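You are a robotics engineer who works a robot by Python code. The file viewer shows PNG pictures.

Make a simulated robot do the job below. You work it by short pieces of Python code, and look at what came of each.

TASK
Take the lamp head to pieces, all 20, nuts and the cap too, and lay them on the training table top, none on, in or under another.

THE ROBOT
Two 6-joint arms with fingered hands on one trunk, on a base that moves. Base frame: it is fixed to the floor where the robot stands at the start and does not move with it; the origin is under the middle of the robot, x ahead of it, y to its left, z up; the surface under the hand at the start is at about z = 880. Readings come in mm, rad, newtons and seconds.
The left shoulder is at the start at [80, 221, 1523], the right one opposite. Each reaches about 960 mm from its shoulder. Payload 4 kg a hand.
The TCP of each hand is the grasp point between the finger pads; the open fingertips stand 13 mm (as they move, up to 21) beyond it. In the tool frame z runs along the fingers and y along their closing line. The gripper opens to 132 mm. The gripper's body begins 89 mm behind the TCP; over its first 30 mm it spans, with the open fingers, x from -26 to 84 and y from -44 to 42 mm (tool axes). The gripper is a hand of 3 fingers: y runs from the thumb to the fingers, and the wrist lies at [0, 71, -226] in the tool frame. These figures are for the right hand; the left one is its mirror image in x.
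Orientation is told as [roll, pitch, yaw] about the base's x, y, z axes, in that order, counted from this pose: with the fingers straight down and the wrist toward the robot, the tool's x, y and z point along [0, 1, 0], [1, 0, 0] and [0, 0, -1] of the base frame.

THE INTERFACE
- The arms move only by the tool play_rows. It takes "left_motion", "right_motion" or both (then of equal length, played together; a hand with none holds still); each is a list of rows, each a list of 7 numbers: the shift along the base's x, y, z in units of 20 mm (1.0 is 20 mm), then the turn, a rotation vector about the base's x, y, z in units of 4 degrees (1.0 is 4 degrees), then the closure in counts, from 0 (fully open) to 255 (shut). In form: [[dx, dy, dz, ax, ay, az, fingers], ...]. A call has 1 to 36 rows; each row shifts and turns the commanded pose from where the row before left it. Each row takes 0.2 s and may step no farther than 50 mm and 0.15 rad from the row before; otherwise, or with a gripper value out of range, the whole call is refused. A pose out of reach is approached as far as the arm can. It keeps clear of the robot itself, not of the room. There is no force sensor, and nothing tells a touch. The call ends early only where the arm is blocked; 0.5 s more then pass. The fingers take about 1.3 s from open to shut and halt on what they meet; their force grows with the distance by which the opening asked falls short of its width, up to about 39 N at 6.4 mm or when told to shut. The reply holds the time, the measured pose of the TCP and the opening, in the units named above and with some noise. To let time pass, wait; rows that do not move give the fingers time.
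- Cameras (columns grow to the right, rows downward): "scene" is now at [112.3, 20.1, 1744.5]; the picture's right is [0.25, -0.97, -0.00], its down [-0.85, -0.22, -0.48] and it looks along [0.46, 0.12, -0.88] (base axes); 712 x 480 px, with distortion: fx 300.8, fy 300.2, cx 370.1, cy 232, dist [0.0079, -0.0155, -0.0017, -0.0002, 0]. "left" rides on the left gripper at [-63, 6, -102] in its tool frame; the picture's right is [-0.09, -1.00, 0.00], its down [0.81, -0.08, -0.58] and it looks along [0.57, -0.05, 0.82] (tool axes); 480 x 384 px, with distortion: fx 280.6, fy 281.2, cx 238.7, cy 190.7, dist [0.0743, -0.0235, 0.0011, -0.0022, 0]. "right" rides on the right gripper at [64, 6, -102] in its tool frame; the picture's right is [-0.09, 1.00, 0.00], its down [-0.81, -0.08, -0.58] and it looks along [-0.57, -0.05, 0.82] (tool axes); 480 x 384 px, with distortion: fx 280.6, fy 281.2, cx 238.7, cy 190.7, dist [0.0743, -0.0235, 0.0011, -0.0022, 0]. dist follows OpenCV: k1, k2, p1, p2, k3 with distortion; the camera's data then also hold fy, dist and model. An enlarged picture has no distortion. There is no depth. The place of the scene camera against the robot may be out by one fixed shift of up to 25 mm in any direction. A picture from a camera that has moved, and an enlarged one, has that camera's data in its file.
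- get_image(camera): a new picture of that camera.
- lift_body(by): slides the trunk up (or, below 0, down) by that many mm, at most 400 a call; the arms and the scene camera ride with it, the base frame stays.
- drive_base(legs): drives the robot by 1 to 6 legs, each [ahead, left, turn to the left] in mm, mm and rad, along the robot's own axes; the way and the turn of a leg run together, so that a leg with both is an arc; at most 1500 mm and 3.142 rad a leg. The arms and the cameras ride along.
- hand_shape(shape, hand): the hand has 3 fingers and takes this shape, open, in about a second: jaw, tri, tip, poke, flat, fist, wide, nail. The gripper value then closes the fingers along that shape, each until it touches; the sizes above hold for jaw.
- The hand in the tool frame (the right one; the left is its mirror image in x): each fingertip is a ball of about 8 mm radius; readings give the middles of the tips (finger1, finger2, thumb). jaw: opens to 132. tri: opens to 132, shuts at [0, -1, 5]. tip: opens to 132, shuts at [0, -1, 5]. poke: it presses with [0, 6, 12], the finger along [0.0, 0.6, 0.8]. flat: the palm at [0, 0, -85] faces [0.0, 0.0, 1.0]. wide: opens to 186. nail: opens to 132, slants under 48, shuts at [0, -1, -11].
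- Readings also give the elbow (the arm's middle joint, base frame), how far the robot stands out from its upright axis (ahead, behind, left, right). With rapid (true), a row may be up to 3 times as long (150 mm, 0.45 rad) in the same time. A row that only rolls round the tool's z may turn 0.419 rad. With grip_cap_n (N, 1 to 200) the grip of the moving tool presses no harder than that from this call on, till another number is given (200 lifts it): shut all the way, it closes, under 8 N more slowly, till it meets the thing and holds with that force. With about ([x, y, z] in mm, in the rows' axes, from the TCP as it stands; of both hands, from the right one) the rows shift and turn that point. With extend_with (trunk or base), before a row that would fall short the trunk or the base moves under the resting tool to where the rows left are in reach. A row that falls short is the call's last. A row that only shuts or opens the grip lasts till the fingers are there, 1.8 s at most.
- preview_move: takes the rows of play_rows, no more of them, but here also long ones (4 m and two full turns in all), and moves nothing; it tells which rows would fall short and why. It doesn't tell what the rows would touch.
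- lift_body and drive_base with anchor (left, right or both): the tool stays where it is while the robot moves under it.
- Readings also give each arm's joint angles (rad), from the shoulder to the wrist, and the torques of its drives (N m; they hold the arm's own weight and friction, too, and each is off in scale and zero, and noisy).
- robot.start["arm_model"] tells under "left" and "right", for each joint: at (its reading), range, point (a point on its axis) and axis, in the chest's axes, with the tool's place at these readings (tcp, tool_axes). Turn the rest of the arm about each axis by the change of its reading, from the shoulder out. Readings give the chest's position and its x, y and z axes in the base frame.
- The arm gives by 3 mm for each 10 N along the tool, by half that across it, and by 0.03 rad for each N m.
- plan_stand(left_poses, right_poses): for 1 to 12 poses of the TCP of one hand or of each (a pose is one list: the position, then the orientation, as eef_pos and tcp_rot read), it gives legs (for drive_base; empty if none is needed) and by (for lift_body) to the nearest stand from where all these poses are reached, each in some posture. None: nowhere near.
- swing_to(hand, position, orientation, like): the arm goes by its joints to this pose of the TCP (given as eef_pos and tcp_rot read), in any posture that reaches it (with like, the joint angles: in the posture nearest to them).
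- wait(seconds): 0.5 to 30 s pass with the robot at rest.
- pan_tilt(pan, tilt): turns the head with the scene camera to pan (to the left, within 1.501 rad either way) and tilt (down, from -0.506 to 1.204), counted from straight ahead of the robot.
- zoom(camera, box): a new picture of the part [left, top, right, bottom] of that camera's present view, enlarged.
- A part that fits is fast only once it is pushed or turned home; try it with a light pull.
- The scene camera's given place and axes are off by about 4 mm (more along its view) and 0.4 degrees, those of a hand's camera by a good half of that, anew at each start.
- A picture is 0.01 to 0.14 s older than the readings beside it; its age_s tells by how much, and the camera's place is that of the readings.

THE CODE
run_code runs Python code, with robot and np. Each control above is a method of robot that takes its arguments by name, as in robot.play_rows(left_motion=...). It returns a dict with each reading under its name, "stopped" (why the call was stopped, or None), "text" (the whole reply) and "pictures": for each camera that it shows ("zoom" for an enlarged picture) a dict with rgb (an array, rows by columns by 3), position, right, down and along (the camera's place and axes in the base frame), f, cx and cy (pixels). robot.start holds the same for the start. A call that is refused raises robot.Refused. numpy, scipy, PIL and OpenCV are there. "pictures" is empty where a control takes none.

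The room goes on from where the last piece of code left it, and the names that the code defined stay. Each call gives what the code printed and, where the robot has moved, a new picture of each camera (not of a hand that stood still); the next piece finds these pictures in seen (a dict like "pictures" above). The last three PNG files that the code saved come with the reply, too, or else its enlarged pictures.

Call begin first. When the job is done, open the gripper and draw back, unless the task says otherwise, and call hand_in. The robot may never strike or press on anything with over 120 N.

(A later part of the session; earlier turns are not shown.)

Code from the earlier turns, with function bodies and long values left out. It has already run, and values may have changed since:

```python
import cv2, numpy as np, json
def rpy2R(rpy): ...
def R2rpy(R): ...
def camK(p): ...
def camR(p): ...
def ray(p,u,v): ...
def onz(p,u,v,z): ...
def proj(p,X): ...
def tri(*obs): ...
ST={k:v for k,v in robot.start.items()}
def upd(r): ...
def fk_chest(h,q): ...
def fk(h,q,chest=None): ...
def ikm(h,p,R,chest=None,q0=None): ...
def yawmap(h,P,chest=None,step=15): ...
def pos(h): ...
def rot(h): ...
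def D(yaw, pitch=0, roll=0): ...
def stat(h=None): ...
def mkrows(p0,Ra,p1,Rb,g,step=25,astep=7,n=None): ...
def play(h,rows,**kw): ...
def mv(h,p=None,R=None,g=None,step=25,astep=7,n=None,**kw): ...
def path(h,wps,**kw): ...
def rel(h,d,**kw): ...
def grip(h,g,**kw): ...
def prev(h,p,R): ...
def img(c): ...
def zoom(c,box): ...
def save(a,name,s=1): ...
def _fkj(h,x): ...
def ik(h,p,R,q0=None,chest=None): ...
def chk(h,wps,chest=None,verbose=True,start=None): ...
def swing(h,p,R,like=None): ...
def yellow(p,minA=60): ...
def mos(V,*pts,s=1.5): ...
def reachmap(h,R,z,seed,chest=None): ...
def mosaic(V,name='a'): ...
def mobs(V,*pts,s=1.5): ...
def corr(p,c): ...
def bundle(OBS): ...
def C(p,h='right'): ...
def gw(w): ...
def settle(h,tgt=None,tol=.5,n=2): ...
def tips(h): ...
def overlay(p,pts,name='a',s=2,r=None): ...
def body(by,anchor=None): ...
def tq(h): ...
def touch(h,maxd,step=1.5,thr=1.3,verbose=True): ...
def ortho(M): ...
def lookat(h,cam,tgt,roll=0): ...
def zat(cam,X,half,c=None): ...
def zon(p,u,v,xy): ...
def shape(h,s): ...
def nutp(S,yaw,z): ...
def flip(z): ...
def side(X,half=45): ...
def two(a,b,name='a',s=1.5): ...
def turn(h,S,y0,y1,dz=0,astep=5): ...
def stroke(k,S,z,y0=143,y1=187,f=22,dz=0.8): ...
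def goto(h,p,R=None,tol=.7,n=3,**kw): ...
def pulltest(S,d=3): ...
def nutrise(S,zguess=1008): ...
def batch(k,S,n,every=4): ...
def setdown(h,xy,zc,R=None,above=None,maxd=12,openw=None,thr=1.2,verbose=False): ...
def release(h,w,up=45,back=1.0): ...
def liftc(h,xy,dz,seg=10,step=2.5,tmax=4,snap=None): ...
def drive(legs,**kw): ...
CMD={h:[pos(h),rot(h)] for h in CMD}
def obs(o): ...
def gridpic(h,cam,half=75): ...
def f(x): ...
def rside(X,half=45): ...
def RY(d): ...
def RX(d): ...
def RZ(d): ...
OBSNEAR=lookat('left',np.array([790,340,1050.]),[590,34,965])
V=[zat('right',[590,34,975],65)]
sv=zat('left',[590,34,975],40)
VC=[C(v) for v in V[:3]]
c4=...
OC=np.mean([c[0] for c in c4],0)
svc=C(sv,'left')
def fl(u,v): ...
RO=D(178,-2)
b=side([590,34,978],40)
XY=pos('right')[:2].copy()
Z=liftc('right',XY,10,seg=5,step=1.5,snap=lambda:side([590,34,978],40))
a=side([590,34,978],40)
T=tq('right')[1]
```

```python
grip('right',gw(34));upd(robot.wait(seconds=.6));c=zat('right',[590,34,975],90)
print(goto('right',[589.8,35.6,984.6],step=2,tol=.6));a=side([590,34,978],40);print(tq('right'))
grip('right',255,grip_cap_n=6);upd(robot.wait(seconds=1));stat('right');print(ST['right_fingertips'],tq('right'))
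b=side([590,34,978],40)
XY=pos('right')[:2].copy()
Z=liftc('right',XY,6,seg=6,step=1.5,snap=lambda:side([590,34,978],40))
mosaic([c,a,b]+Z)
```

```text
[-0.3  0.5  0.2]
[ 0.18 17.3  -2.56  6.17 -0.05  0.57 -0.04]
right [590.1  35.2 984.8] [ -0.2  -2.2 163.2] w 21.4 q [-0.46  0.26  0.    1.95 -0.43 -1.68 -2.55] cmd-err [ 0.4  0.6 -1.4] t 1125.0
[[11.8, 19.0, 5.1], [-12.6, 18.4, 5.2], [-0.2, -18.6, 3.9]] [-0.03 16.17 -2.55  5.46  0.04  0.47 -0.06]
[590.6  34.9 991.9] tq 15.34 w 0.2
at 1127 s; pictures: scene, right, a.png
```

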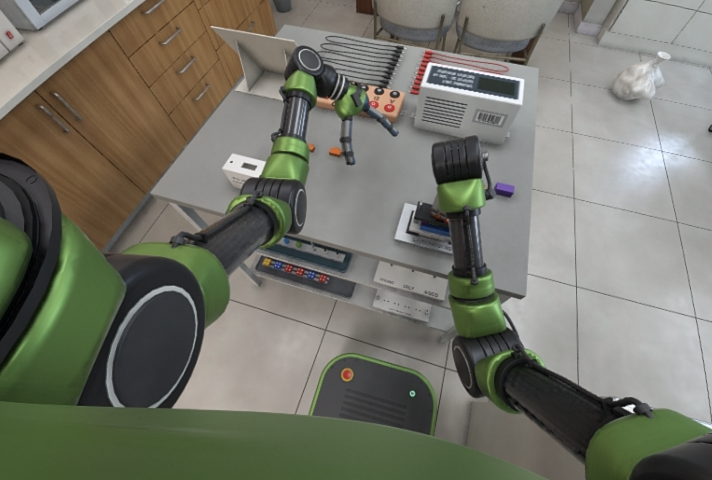

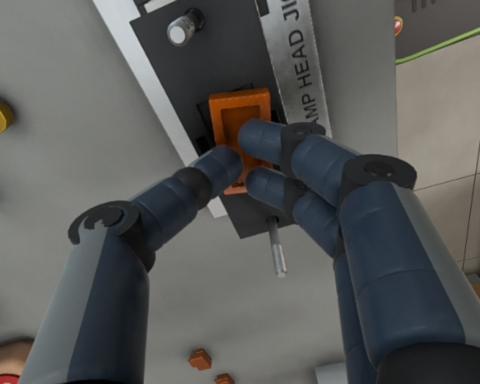

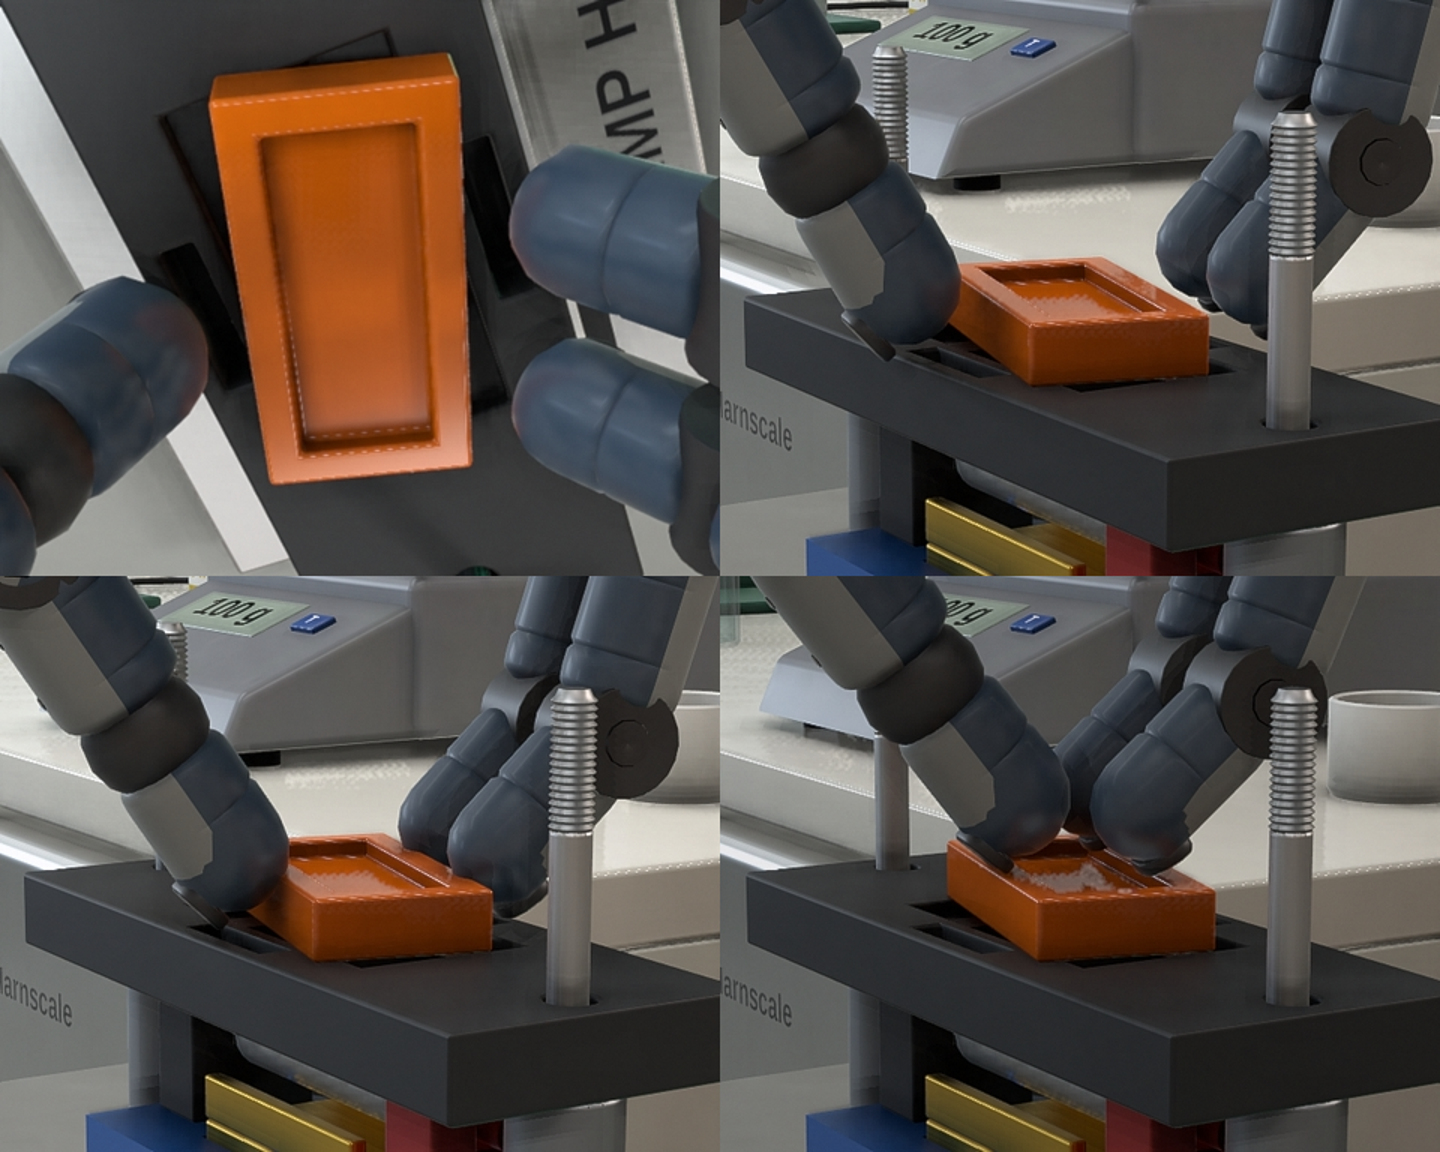

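```python
grip('right',gw(34));rel('right',[0,0,8]);upd(robot.wait(seconds=.6))
c=zat('right',[590,34,975],90);save(c,'a',2);print(c['position'])
```

```text
[ 569.1  -25.  1101.3]
at 1129 s; pictures: scene, right, a.png
```

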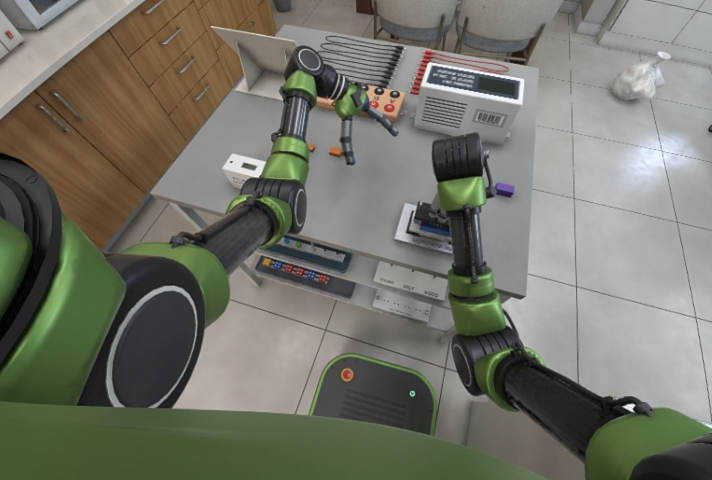

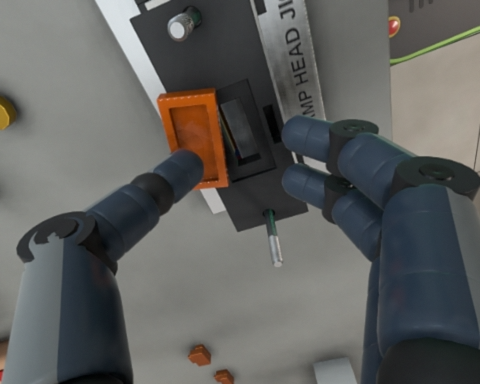

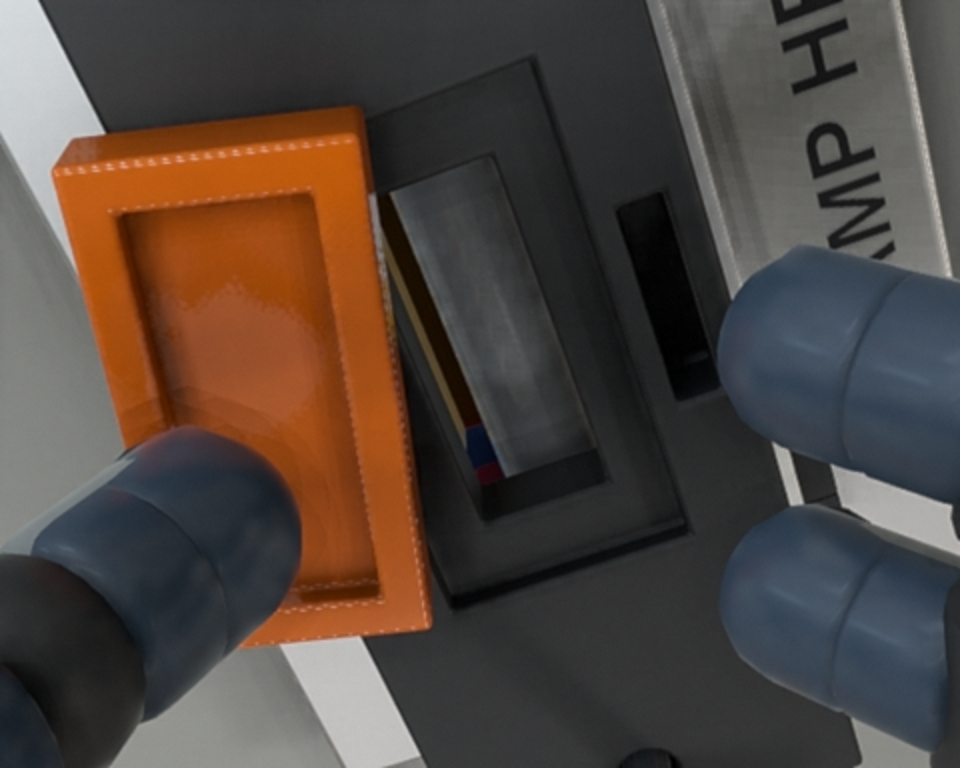

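```python
cc=C(c)
P4=[onz(cc,(u+.5)/2-.5,(v+.5)/2-.5,979) for u,v in ((52,176),(363,141),(432,629))]
for p in P4: print(p)
FC=(P4[0]+P4[2])/2;ax=P4[2]-P4[1];print('centre',FC,'axis yaw',np.degrees(np.arctan2(ax[1],ax[0])),np.linalg.norm(ax),np.linalg.norm(P4[0]-P4[1]))
print('pocket',[onz(cc,(u+.5)/2-.5,(v+.5)/2-.5,970.3) for u,v in ((535,55),(693,532),(452,612))])
print('window',[onz(cc,(u+.5)/2-.5,(v+.5)/2-.5,967.6) for u,v in ((494,153),(609,481),(484,521))])
print('edge',[onz(cc,(u+.5)/2-.5,(v+.5)/2-.5,970.3) for u,v in ((104,130),(362,637))])
save(side([605,34,978],40),'a',2)
```

```text
[615.43   0.92 979.  ]
[590.31   8.21 979.  ]
[604.41  55.53 979.  ]
centre [609.92  28.22 979.  ] axis yaw 73.40975864352367 49.36757238189918 26.153946613728767
pocket [array([575.  ,   9.47, 970.3 ]), array([576.8 ,  60.47, 970.3 ]), array([603.9 ,  59.83, 970.3 ])]
window [array([581.6 ,  16.69, 967.6 ]), array([583.17,  52.8 , 967.6 ]), array([596.97,  52.16, 967.6 ])]
edge [array([612.23,   0.91, 970.3 ]), array([614.18,  58.99, 970.3 ])]
at 1129 s; pictures: a.png
```

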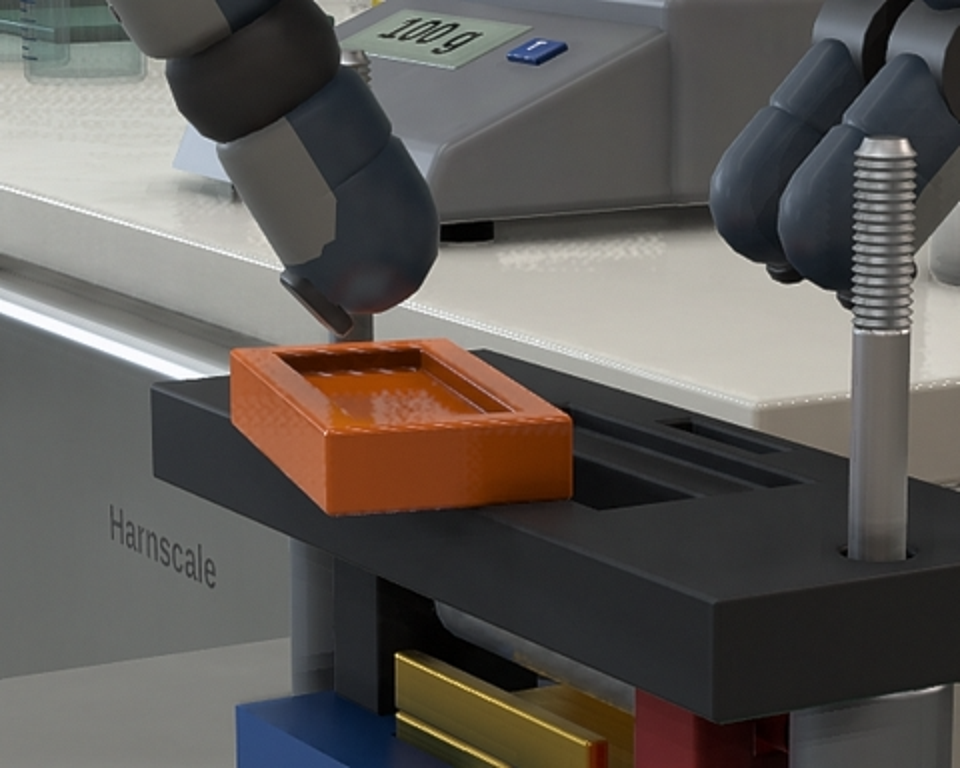

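```python
RO=D(163.4,-4);FXY=np.array([609.9,28.6])
mv('right',[*FXY,999],RO,g=gw(35),step=5);grip('right',gw(35))
print(goto('right',[*FXY,994],step=2.5));a=side([605,34,978],40);b=zat('right',[608,30,978],100)
print(goto('right',[*FXY,987],step=2));stat('right');print(tips('right'));c=side([605,34,978],40);d=zat('right',[608,30,978],100)
mosaic([a,b,c,d])
```

```text
[-0.2 -0.4  0.4]
[ 0.   0.5 -0.3]
right [609.9  28.1 987.3] [  0.1  -4.1 163.2] w 36.7 q [-0.42  0.32  0.    1.88 -0.4  -1.68 -2.58] cmd-err [-0.1  0.5  0.3] t 1136.9
[[581.05  24.15 984.18]
 [587.31  47.85 983.72]
 [633.76  20.6  982.31]]
at 1137 s; pictures: scene, right, a.png
```

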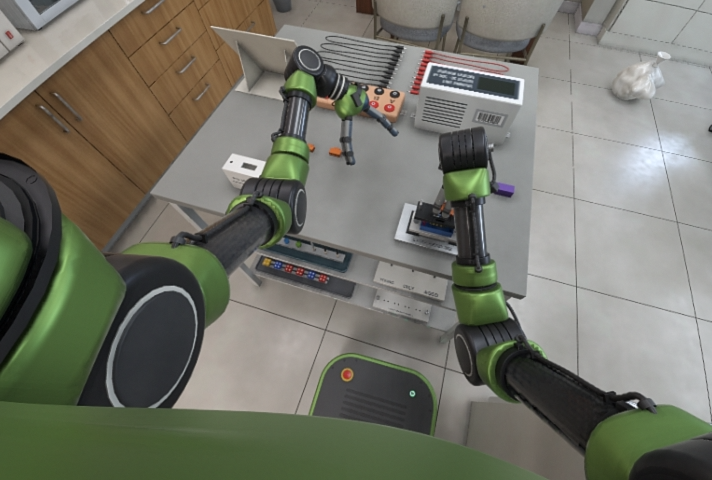

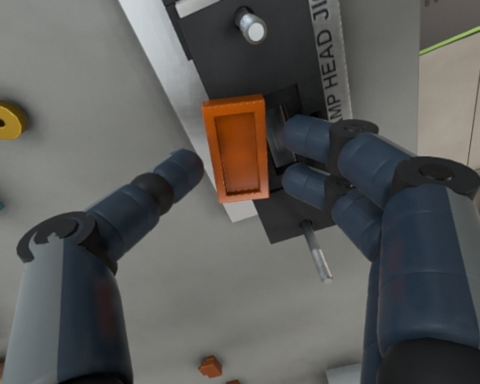

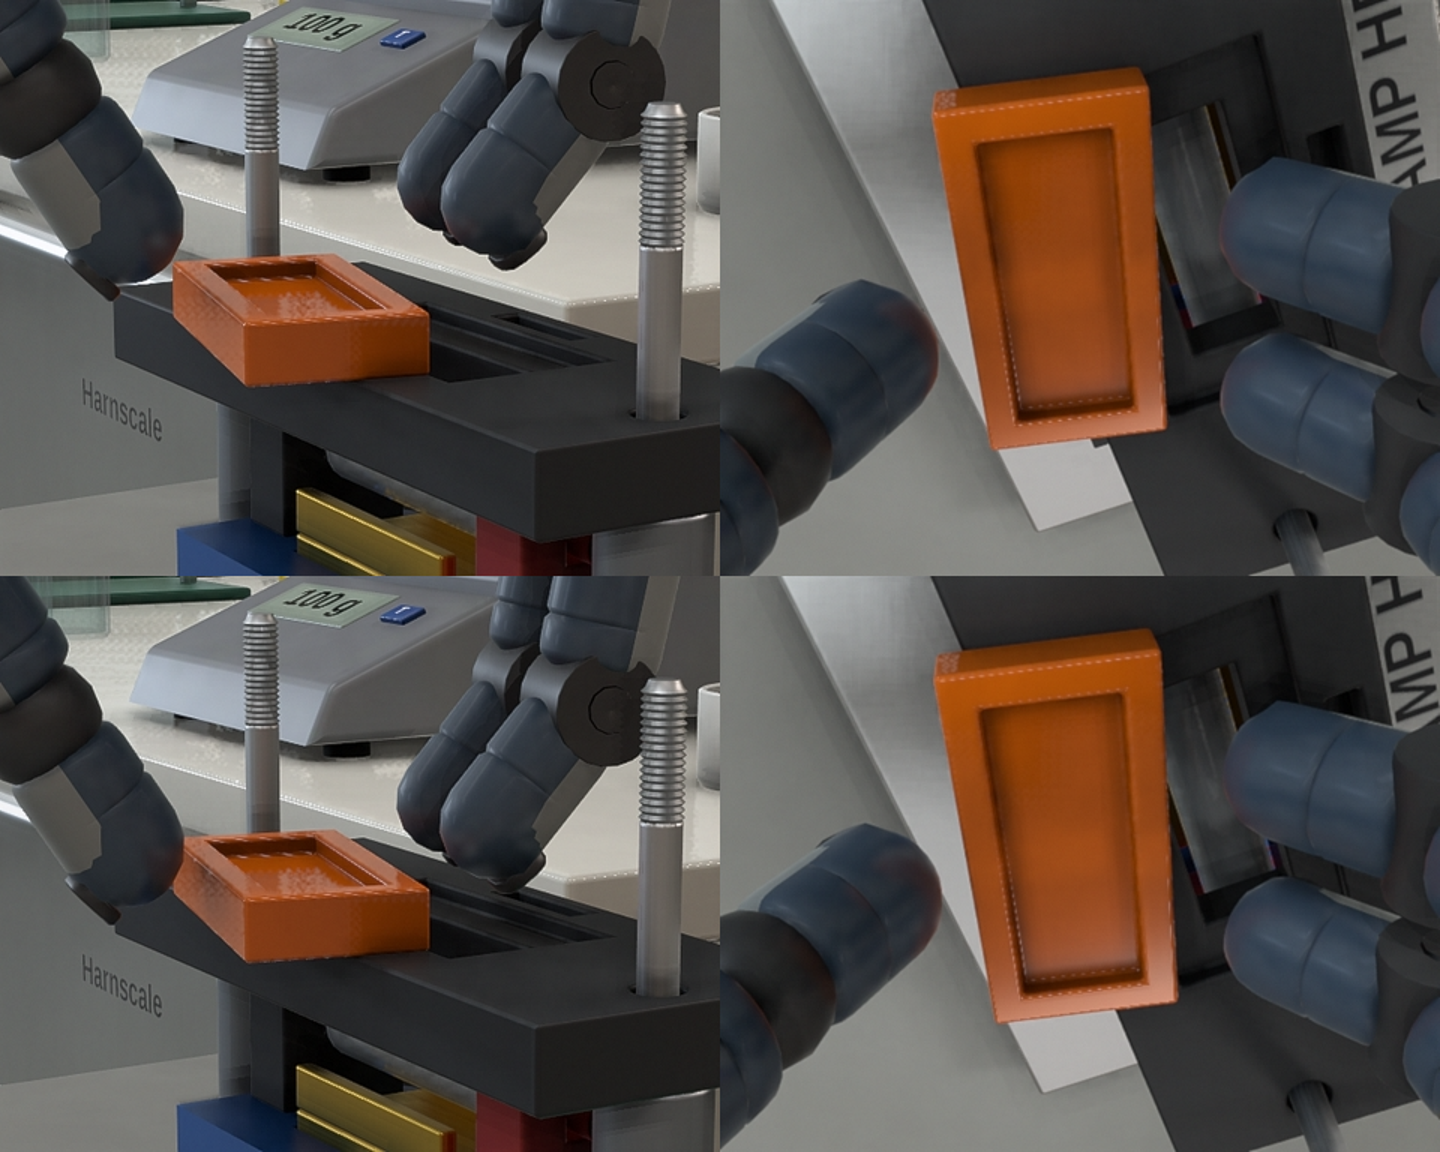

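```python
grip('right',gw(31));upd(robot.wait(seconds=.5));print(ST['right_width'],tq('right'))
print(goto('right',[*FXY,980.8],step=2,tol=.6,n=2));a=side([605,34,978],40);print(tq('right'),tips('right'))
grip('right',255,grip_cap_n=6);upd(robot.wait(seconds=1));stat('right');print(ST['right_fingertips'],tq('right'))
b=side([605,34,978],40)
mosaic([a,b,zat('right',[608,30,978],100)])
```

```text
30.3 [ 0.01 17.78 -2.35  6.02 -0.03  0.59 -0.03]
[-0.6 -0.1  1.3]
[ 0.02 17.99 -2.55  6.02 -0.03  0.59 -0.04] [[583.3   24.2  975.28]
 [590.77  47.12 975.12]
 [634.26  21.07 973.69]]
right [610.5  28.7 979.5] [  0.1  -4.1 163.3] w 23.1 q [-0.42  0.31  0.    1.86 -0.39 -1.66 -2.57] cmd-err [-0.9  0.5 -0.6] t 1144.1
[[11.3, 19.0, 4.8], [-11.9, 19.9, 5.1], [0.4, -20.0, 4.4]] [ 0.05 18.24 -2.52  5.9   0.    0.58 -0.06]
at 1144 s; pictures: scene, right, a.png
```

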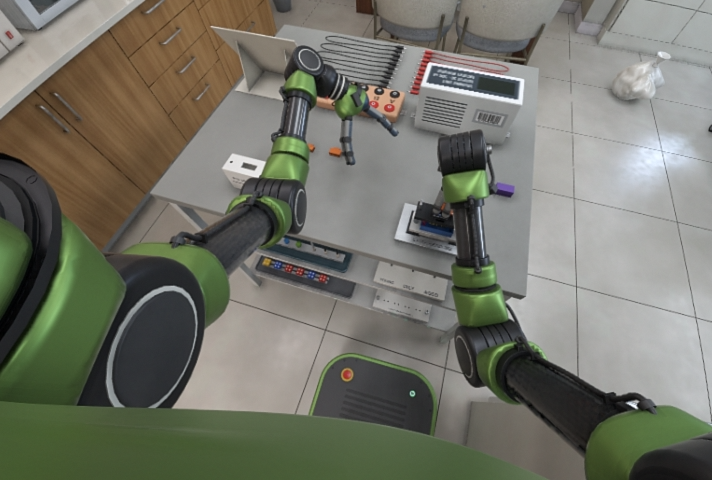

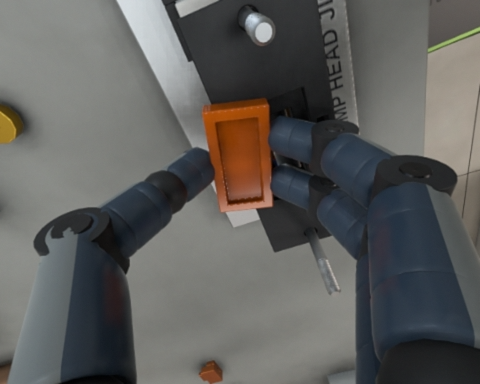

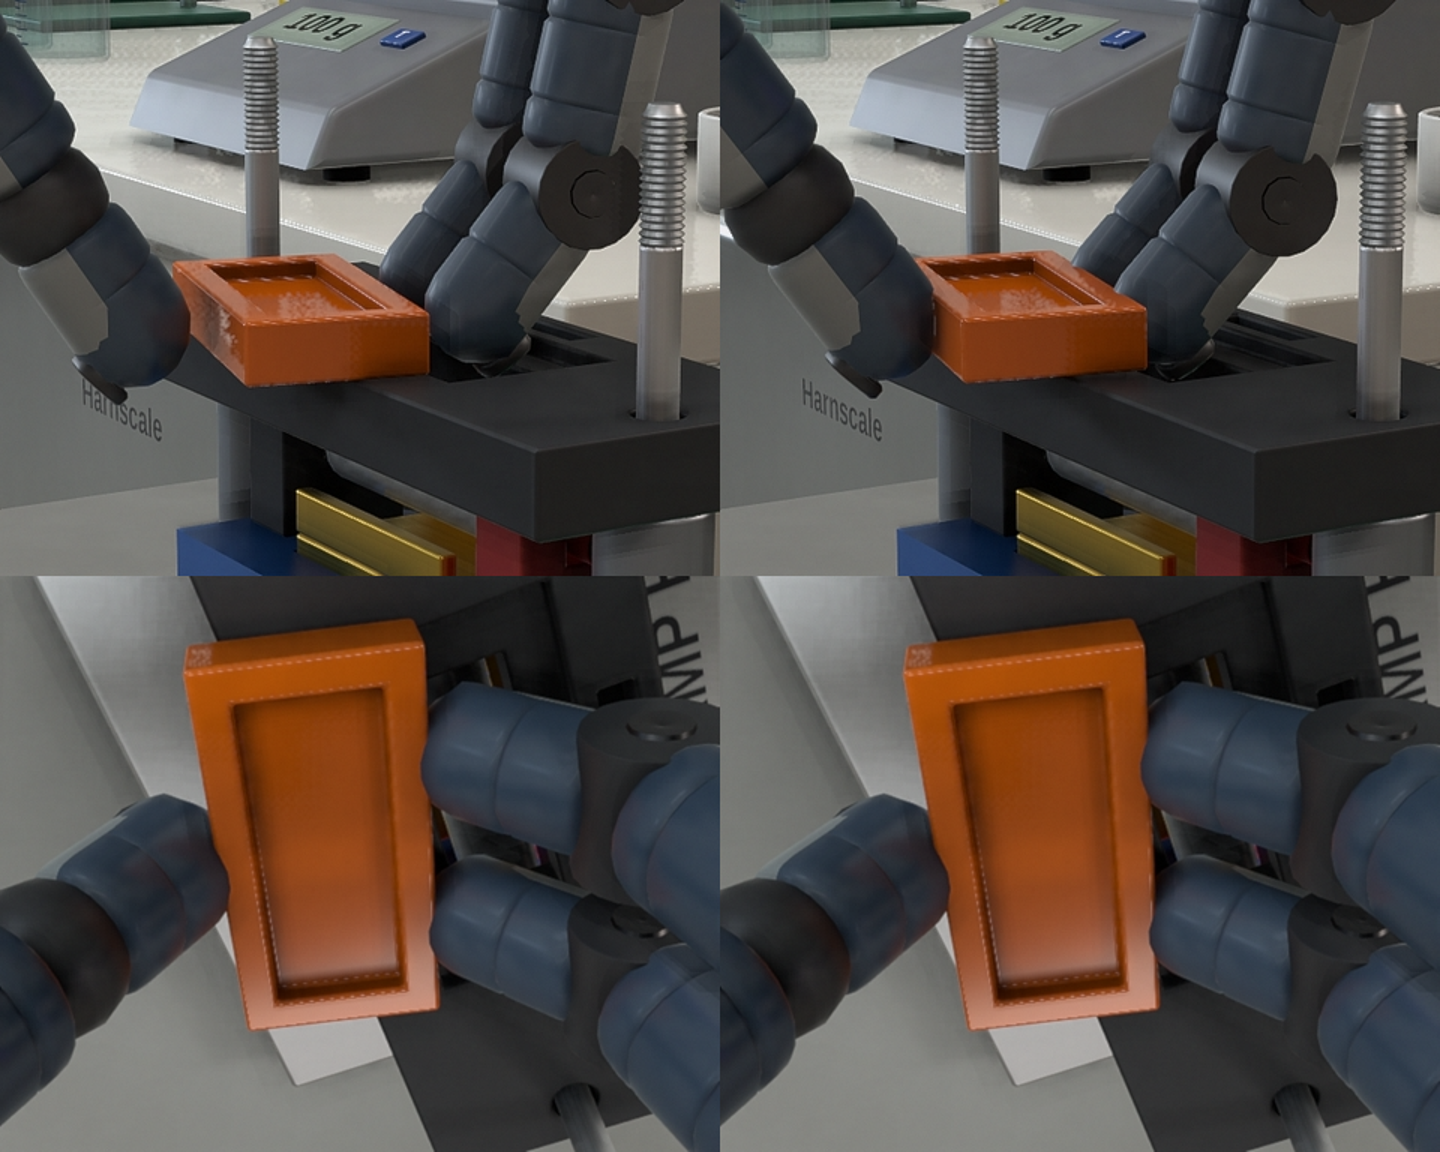

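```python
rel('right',[0,0,7],step=1.8);upd(robot.wait(seconds=.5));a=side([605,34,980],40);print(ST['right_width'])
rel('right',[-6,2,3],step=2);upd(robot.wait(seconds=4));b=side([605,34,980],40);print(ST['right_width'],pos('right'))
two(a,b)
```

```text
23.1
23.1 [605.9  32.2 988.8]
at 1151 s; pictures: scene, right, a.png
```

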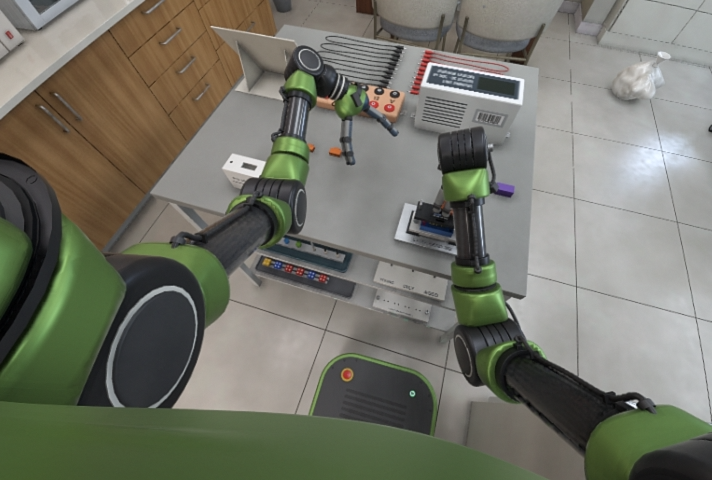

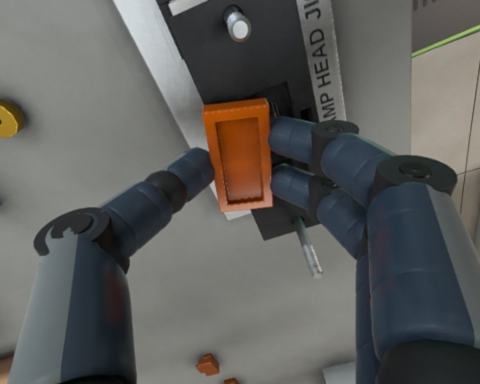

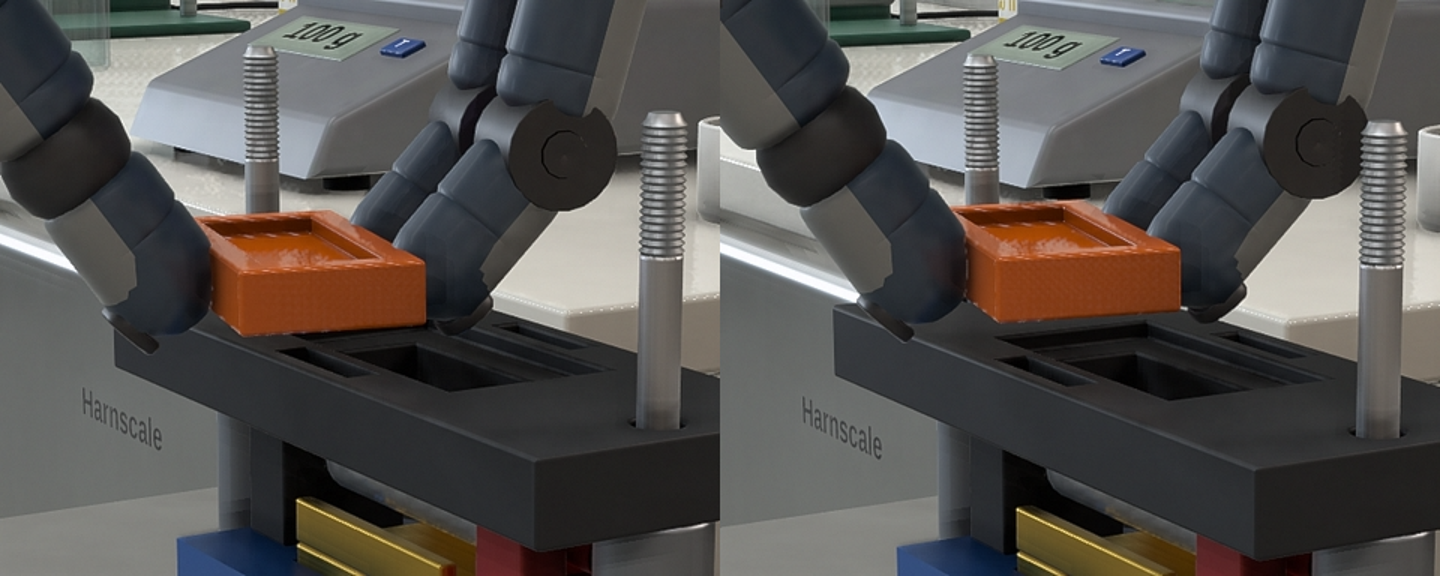

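```python
print(tips('left'))
path('right',[dict(p=[610,32,996],step=4),dict(p=[700,45,996],step=10)])
hit=setdown('right',[755,85],895,D(170,-2))
a=side([755,85,890],50)
if hit:
    rel('right',[0,0,1.5])
    grip('right',gw(26),grip_cap_n=3);grip('right',gw(30));grip('right',gw(40));upd(robot.wait(seconds=.5))
    rel('right',[0,0,50],step=10);two(a,img('right'))
```

```text
[[ 673.55  294.2   997.27]
 [ 661.56  281.01 1013.35]
 [ 786.86  197.28 1015.81]]
setdown True 24.75 [(898.5, 900.2, 25.15), (897.0, 898.2, 24.79), (895.5, 896.2, 25.16), (894.0, 894.5, 24.41), (892.5, 894.2, 22.13)]
at 1168 s; pictures: scene, right, a.png
```

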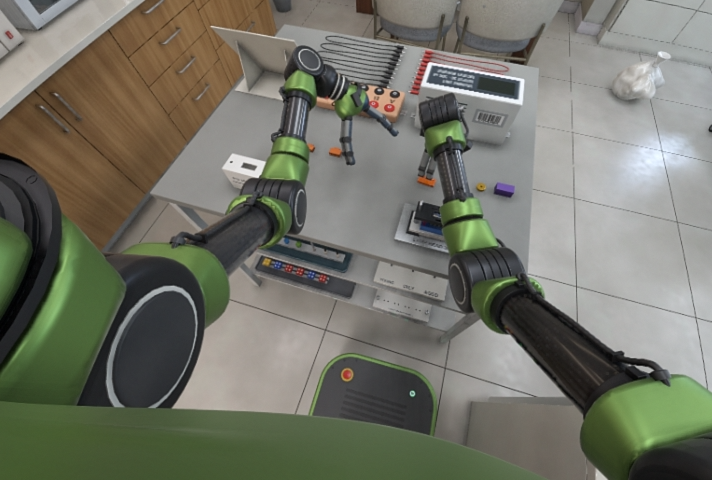

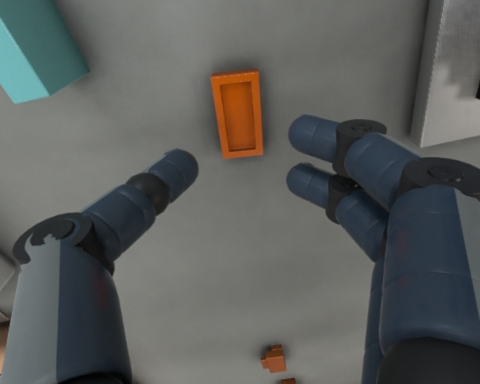

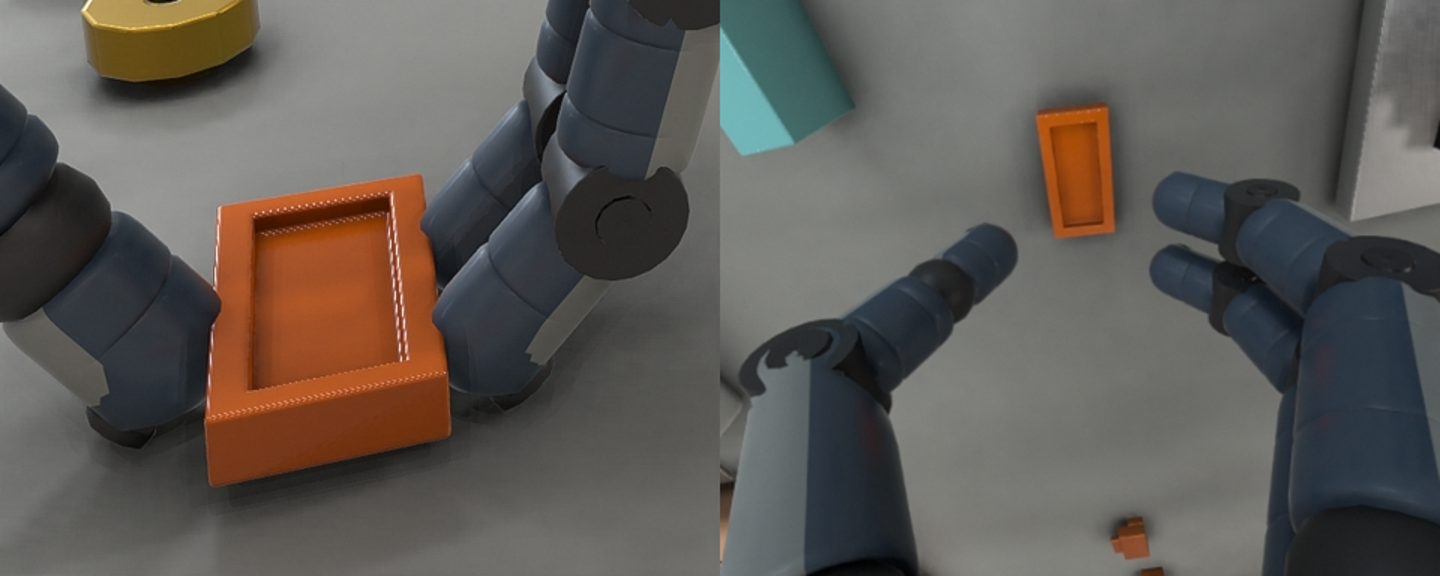

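```python
PC=np.array([590.2,34.8]);RP=D(178.2,-1.2)
path('right',[dict(p=[740,80,1040],step=20),dict(p=[*PC,1040],R=RP,g=gw(62))]);grip('right',gw(62))
print(goto('right',[*PC,969.2],step=8));a=side([590,34,965],55)
grip('right',255,grip_cap_n=10);upd(robot.wait(seconds=.7));stat('right');print(ST['right_fingertips'],tq('right'))
XY=pos('right')[:2].copy()
Z=liftc('right',XY,12,seg=6,step=1.5,snap=lambda:side([590,34,965],55))
mosaic([a,img('right')]+Z)
```

```text
[ 0.4 -1.1  0.1]
right [589.9  35.8 968.9] [ -0.3  -1.3 178.3] w 44.2 q [-0.43  0.21  0.    1.96 -0.28 -1.55 -2.76] cmd-err [0.  0.9 0.3] t 1179.8
[[12.2, 29.7, 5.6], [-12.1, 30.1, 5.3], [-0.3, -29.9, 4.2]] [ 0.1  16.14 -2.5   6.21  0.08  0.56 -0.04]
[590.1  35.6 974.2] tq 16.68 w 44.2
[591.   35.4 980.9] tq 17.09 w 44.2
at 1183 s; pictures: scene, right, a.png
```

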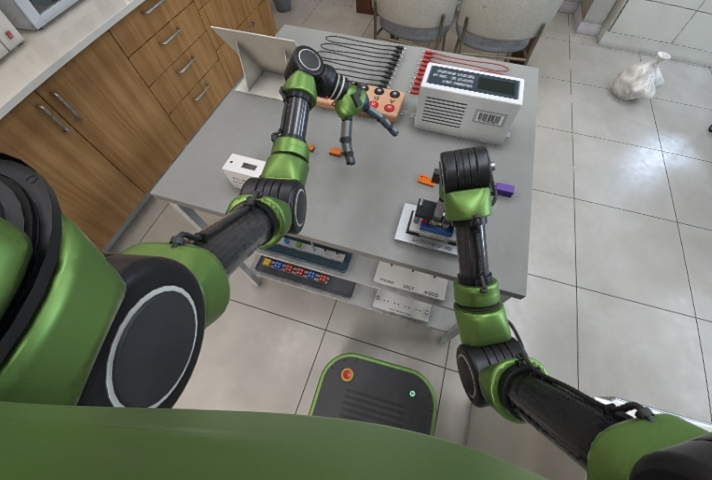

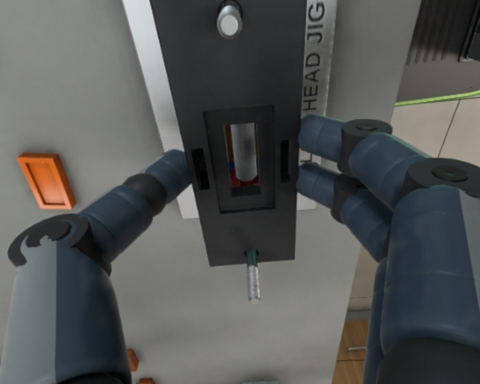

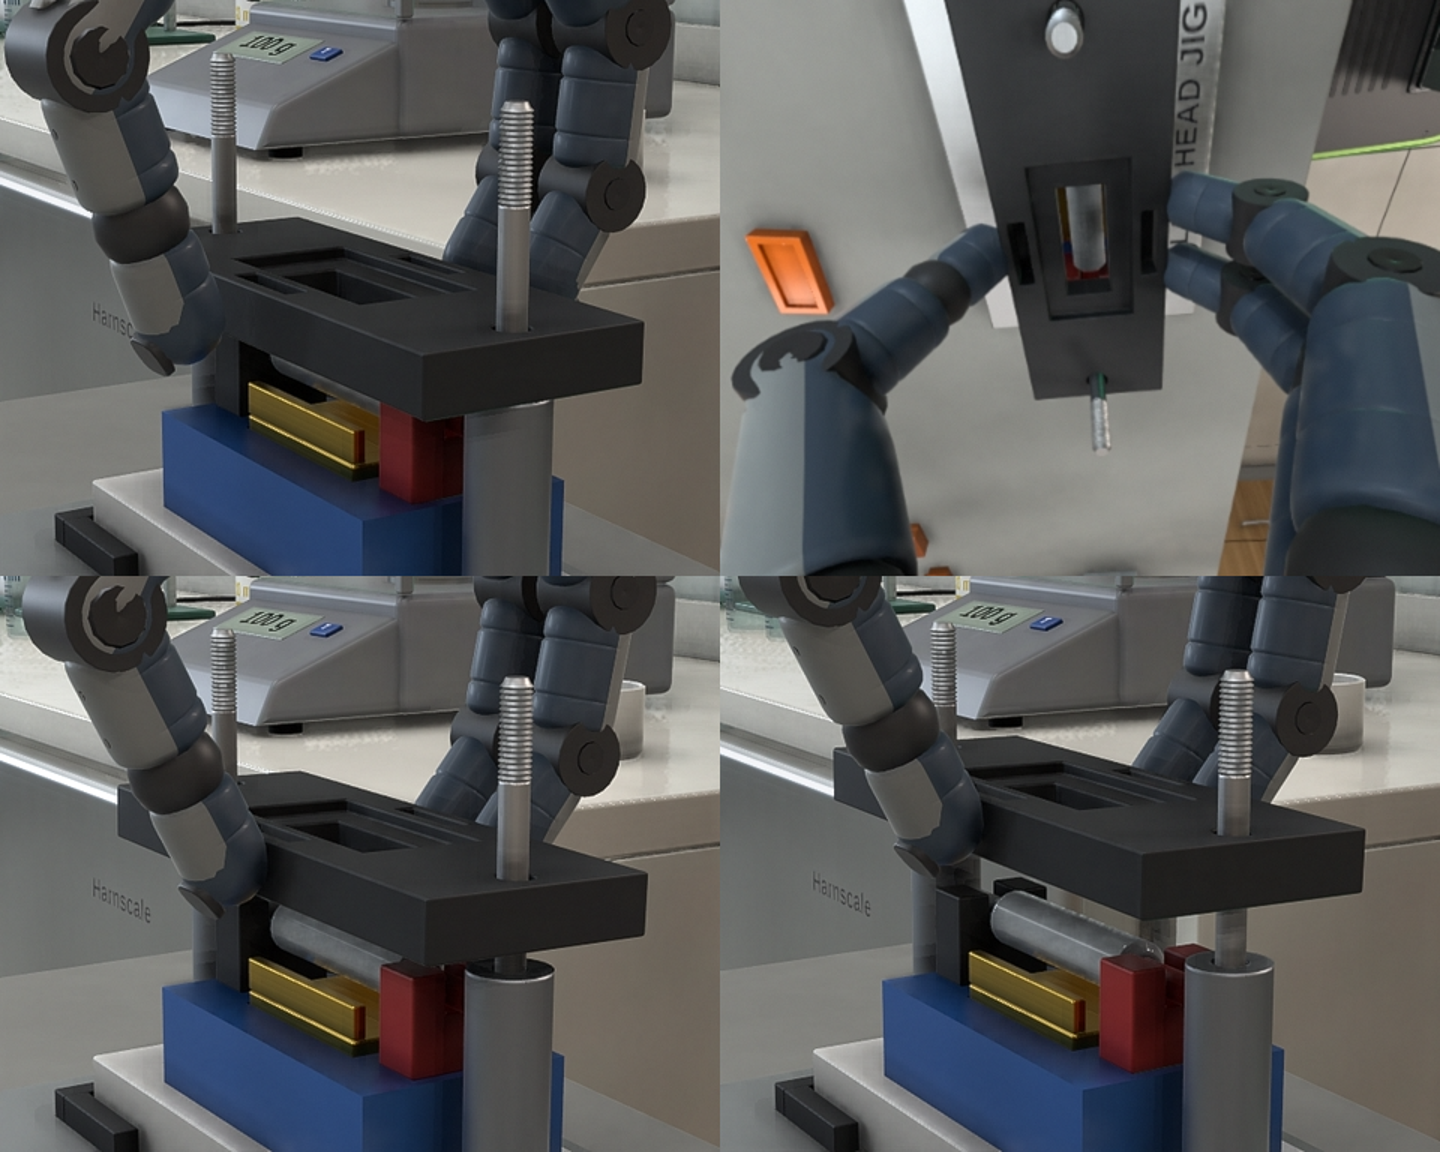

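```python
Z=liftc('right',XY,56,seg=7,step=1.8,tmax=3,snap=lambda:side([590,34,970],75))
mosaic([Z[i] for i in (1,3,5,-1)] if len(Z)>6 else Z[-4:])
```

```text
[588.7  36.7 986.8] tq 16.8 w 44.3
[590.4  35.6 995.3] tq 16.82 w 42.5
[ 588.7   35.1 1001.1] tq 17.26 w 42.5
[ 591.5   35.3 1009.3] tq 17.29 w 42.5
[ 590.6   35.9 1017.9] tq 17.34 w 42.5
[ 588.7   34.9 1025. ] tq 18.13 w 43.2
[ 589.9   36.4 1030.7] tq 17.89 w 43.2
[ 590.2   35.3 1039. ] tq 17.96 w 43.2
at 1197 s; pictures: scene, right, a.png
```

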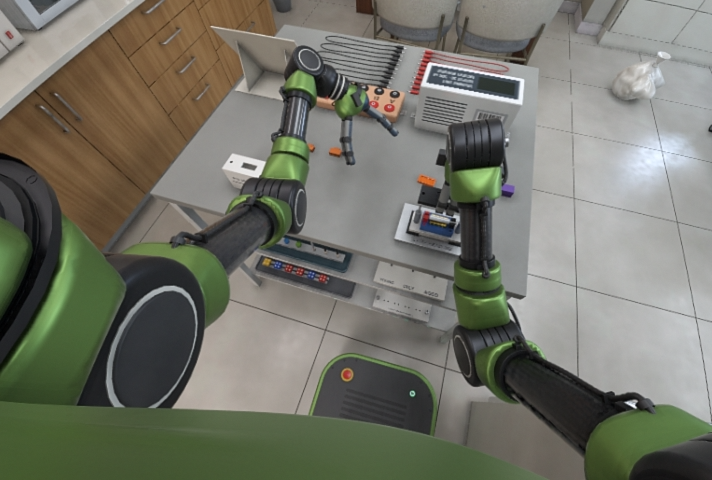

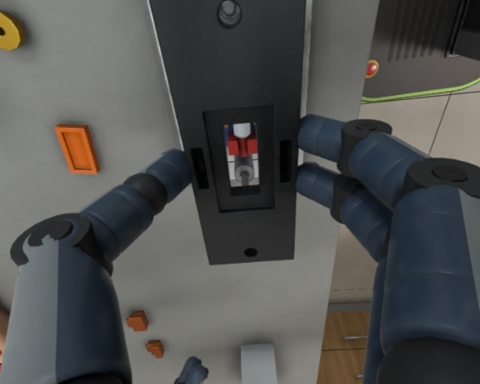

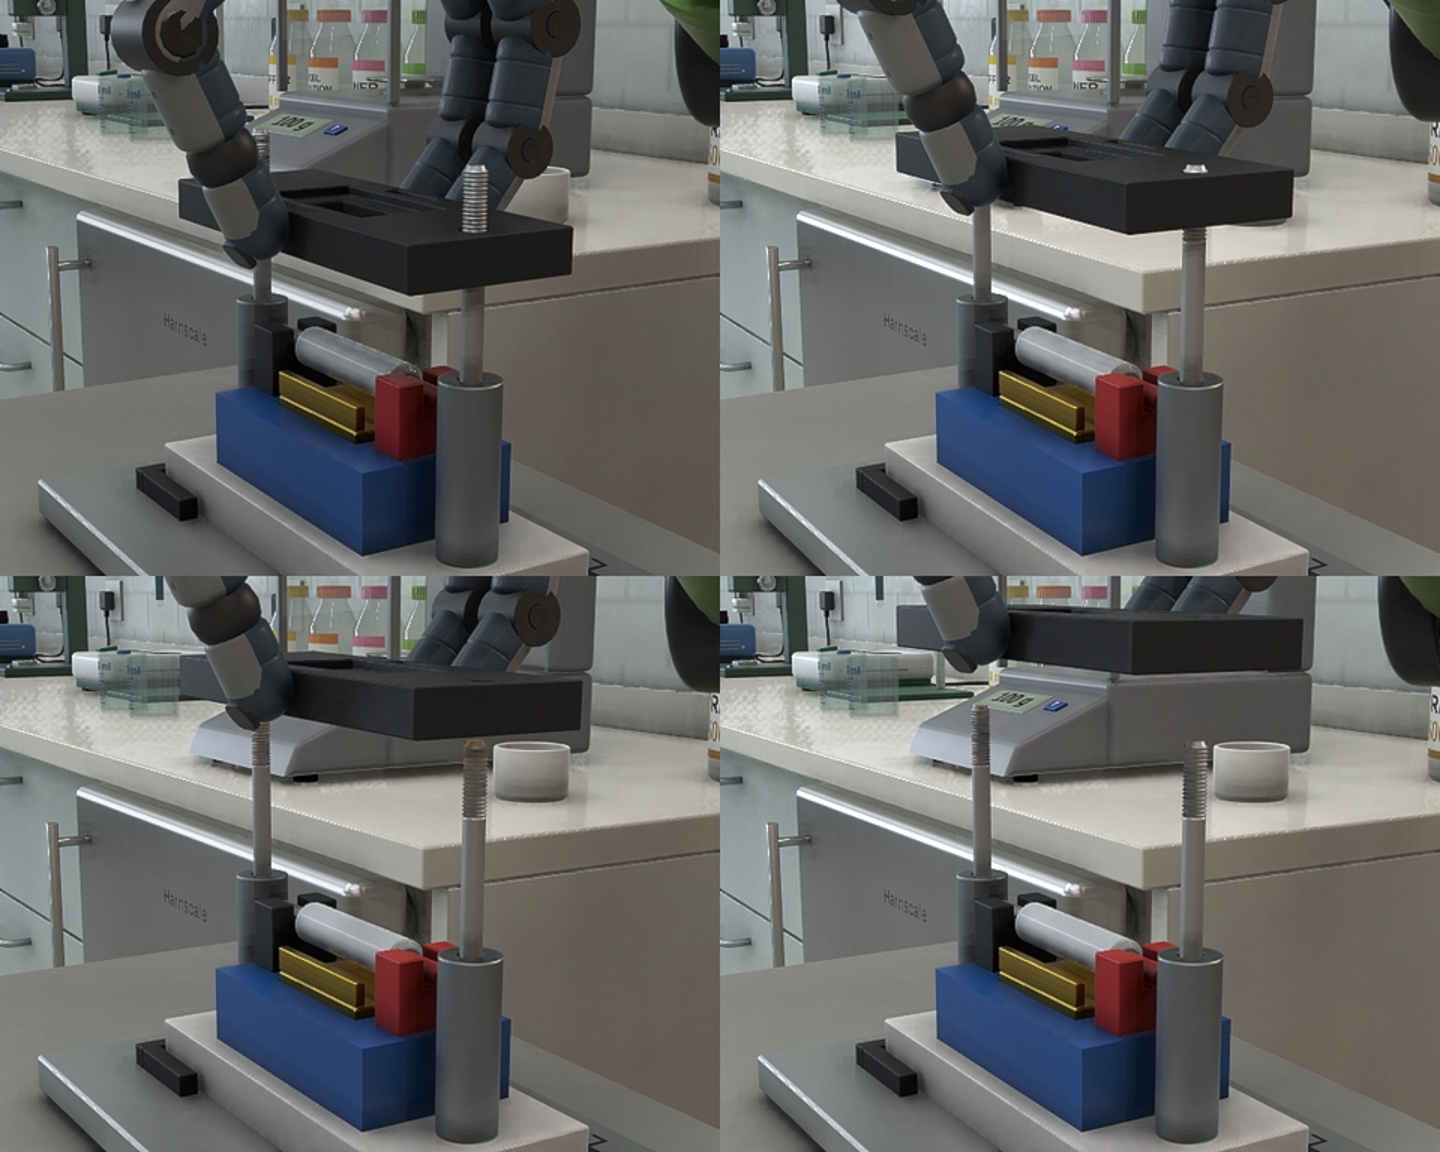

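```python
LPARK=lookat('left',np.array([820,660,1120.]),[600,280,900])
def lpark():
    w=[dict(p=LPARK[0],R=LPARK[1])]
    assert chk('left',w,verbose=False);path('left',w)
def lobs(o=None):
    o=o or OBSNEAR;w=[dict(p=o[0],R=o[1])]
    assert chk('left',w,verbose=False);path('left',w);robot.wait(seconds=.5)
print(LPARK[0],np.degrees(R2rpy(LPARK[1])),ik('left',*LPARK))
lpark()
print(chk('right',[dict(p=[550,335,1040]),dict(p=[550,335,890])]))
hit=setdown('right',[550,335],894.5,above=1045)
a=side([550,335,890],60)
if hit:
    rel('right',[0,0,1.5])
    grip('right',gw(48),grip_cap_n=4);grip('right',gw(53));grip('right',gw(64));upd(robot.wait(seconds=.5))
    rel('right',[0,0,50],step=10);two(a,img('right'))
```

```text
[ 768.28  569.81 1060.01] [ 28.09   2.62 145.34] (array([ 0.57,  1.17,  0.  ,  0.46,  0.84, -1.68,  2.21]), np.float64(0.17711561960495673))
chk [ 768.28  569.81 1060.01] [ 0.57  1.26  0.    0.27  0.84 -1.62  2.13] 0.223
Traceback (most recent call last):
  File "code75", line 10, in <module>
    lpark()
    ~~~~~^^
  File "code75", line 5, in lpark
    assert chk('left',w,verbose=False);path('left',w)
           ~~~^^^^^^^^^^^^^^^^^^^^^^^^
AssertionError
at 1197 s; pictures: none, as the robot has not moved
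```

```python
LPARK=lookat('left',np.array([730,680,1130.]),[580,300,900])
print(LPARK[0],np.degrees(R2rpy(LPARK[1])),ik('left',*LPARK))
lpark();print(ST['left_elbow'])
hit=setdown('right',[550,335],894.5,above=1045)
a=side([550,335,890],60)
if hit:
    rel('right',[0,0,1.5])
    grip('right',gw(48),grip_cap_n=4);grip('right',gw(53));grip('right',gw(64));upd(robot.wait(seconds=.5))
    rel('right',[0,0,50],step=10);two(a,img('right'))
```

```text
[ 693.33  585.94 1065.06] [ 25.33   2.4  153.74] (array([ 0.66,  0.94,  0.  ,  0.92,  0.86, -1.76,  2.4 ]), np.float64(1.433361098735027e-05))
[398.1, 501.3, 1199.1]
setdown True 24.28 [(898.0, 898.7, 24.36), (896.5, 896.9, 25.23), (895.0, 896.8, 24.09), (893.5, 894.7, 24.08), (892.0, 894.5, 22.54)]
at 1217 s; pictures: scene, right, left, a.png
```

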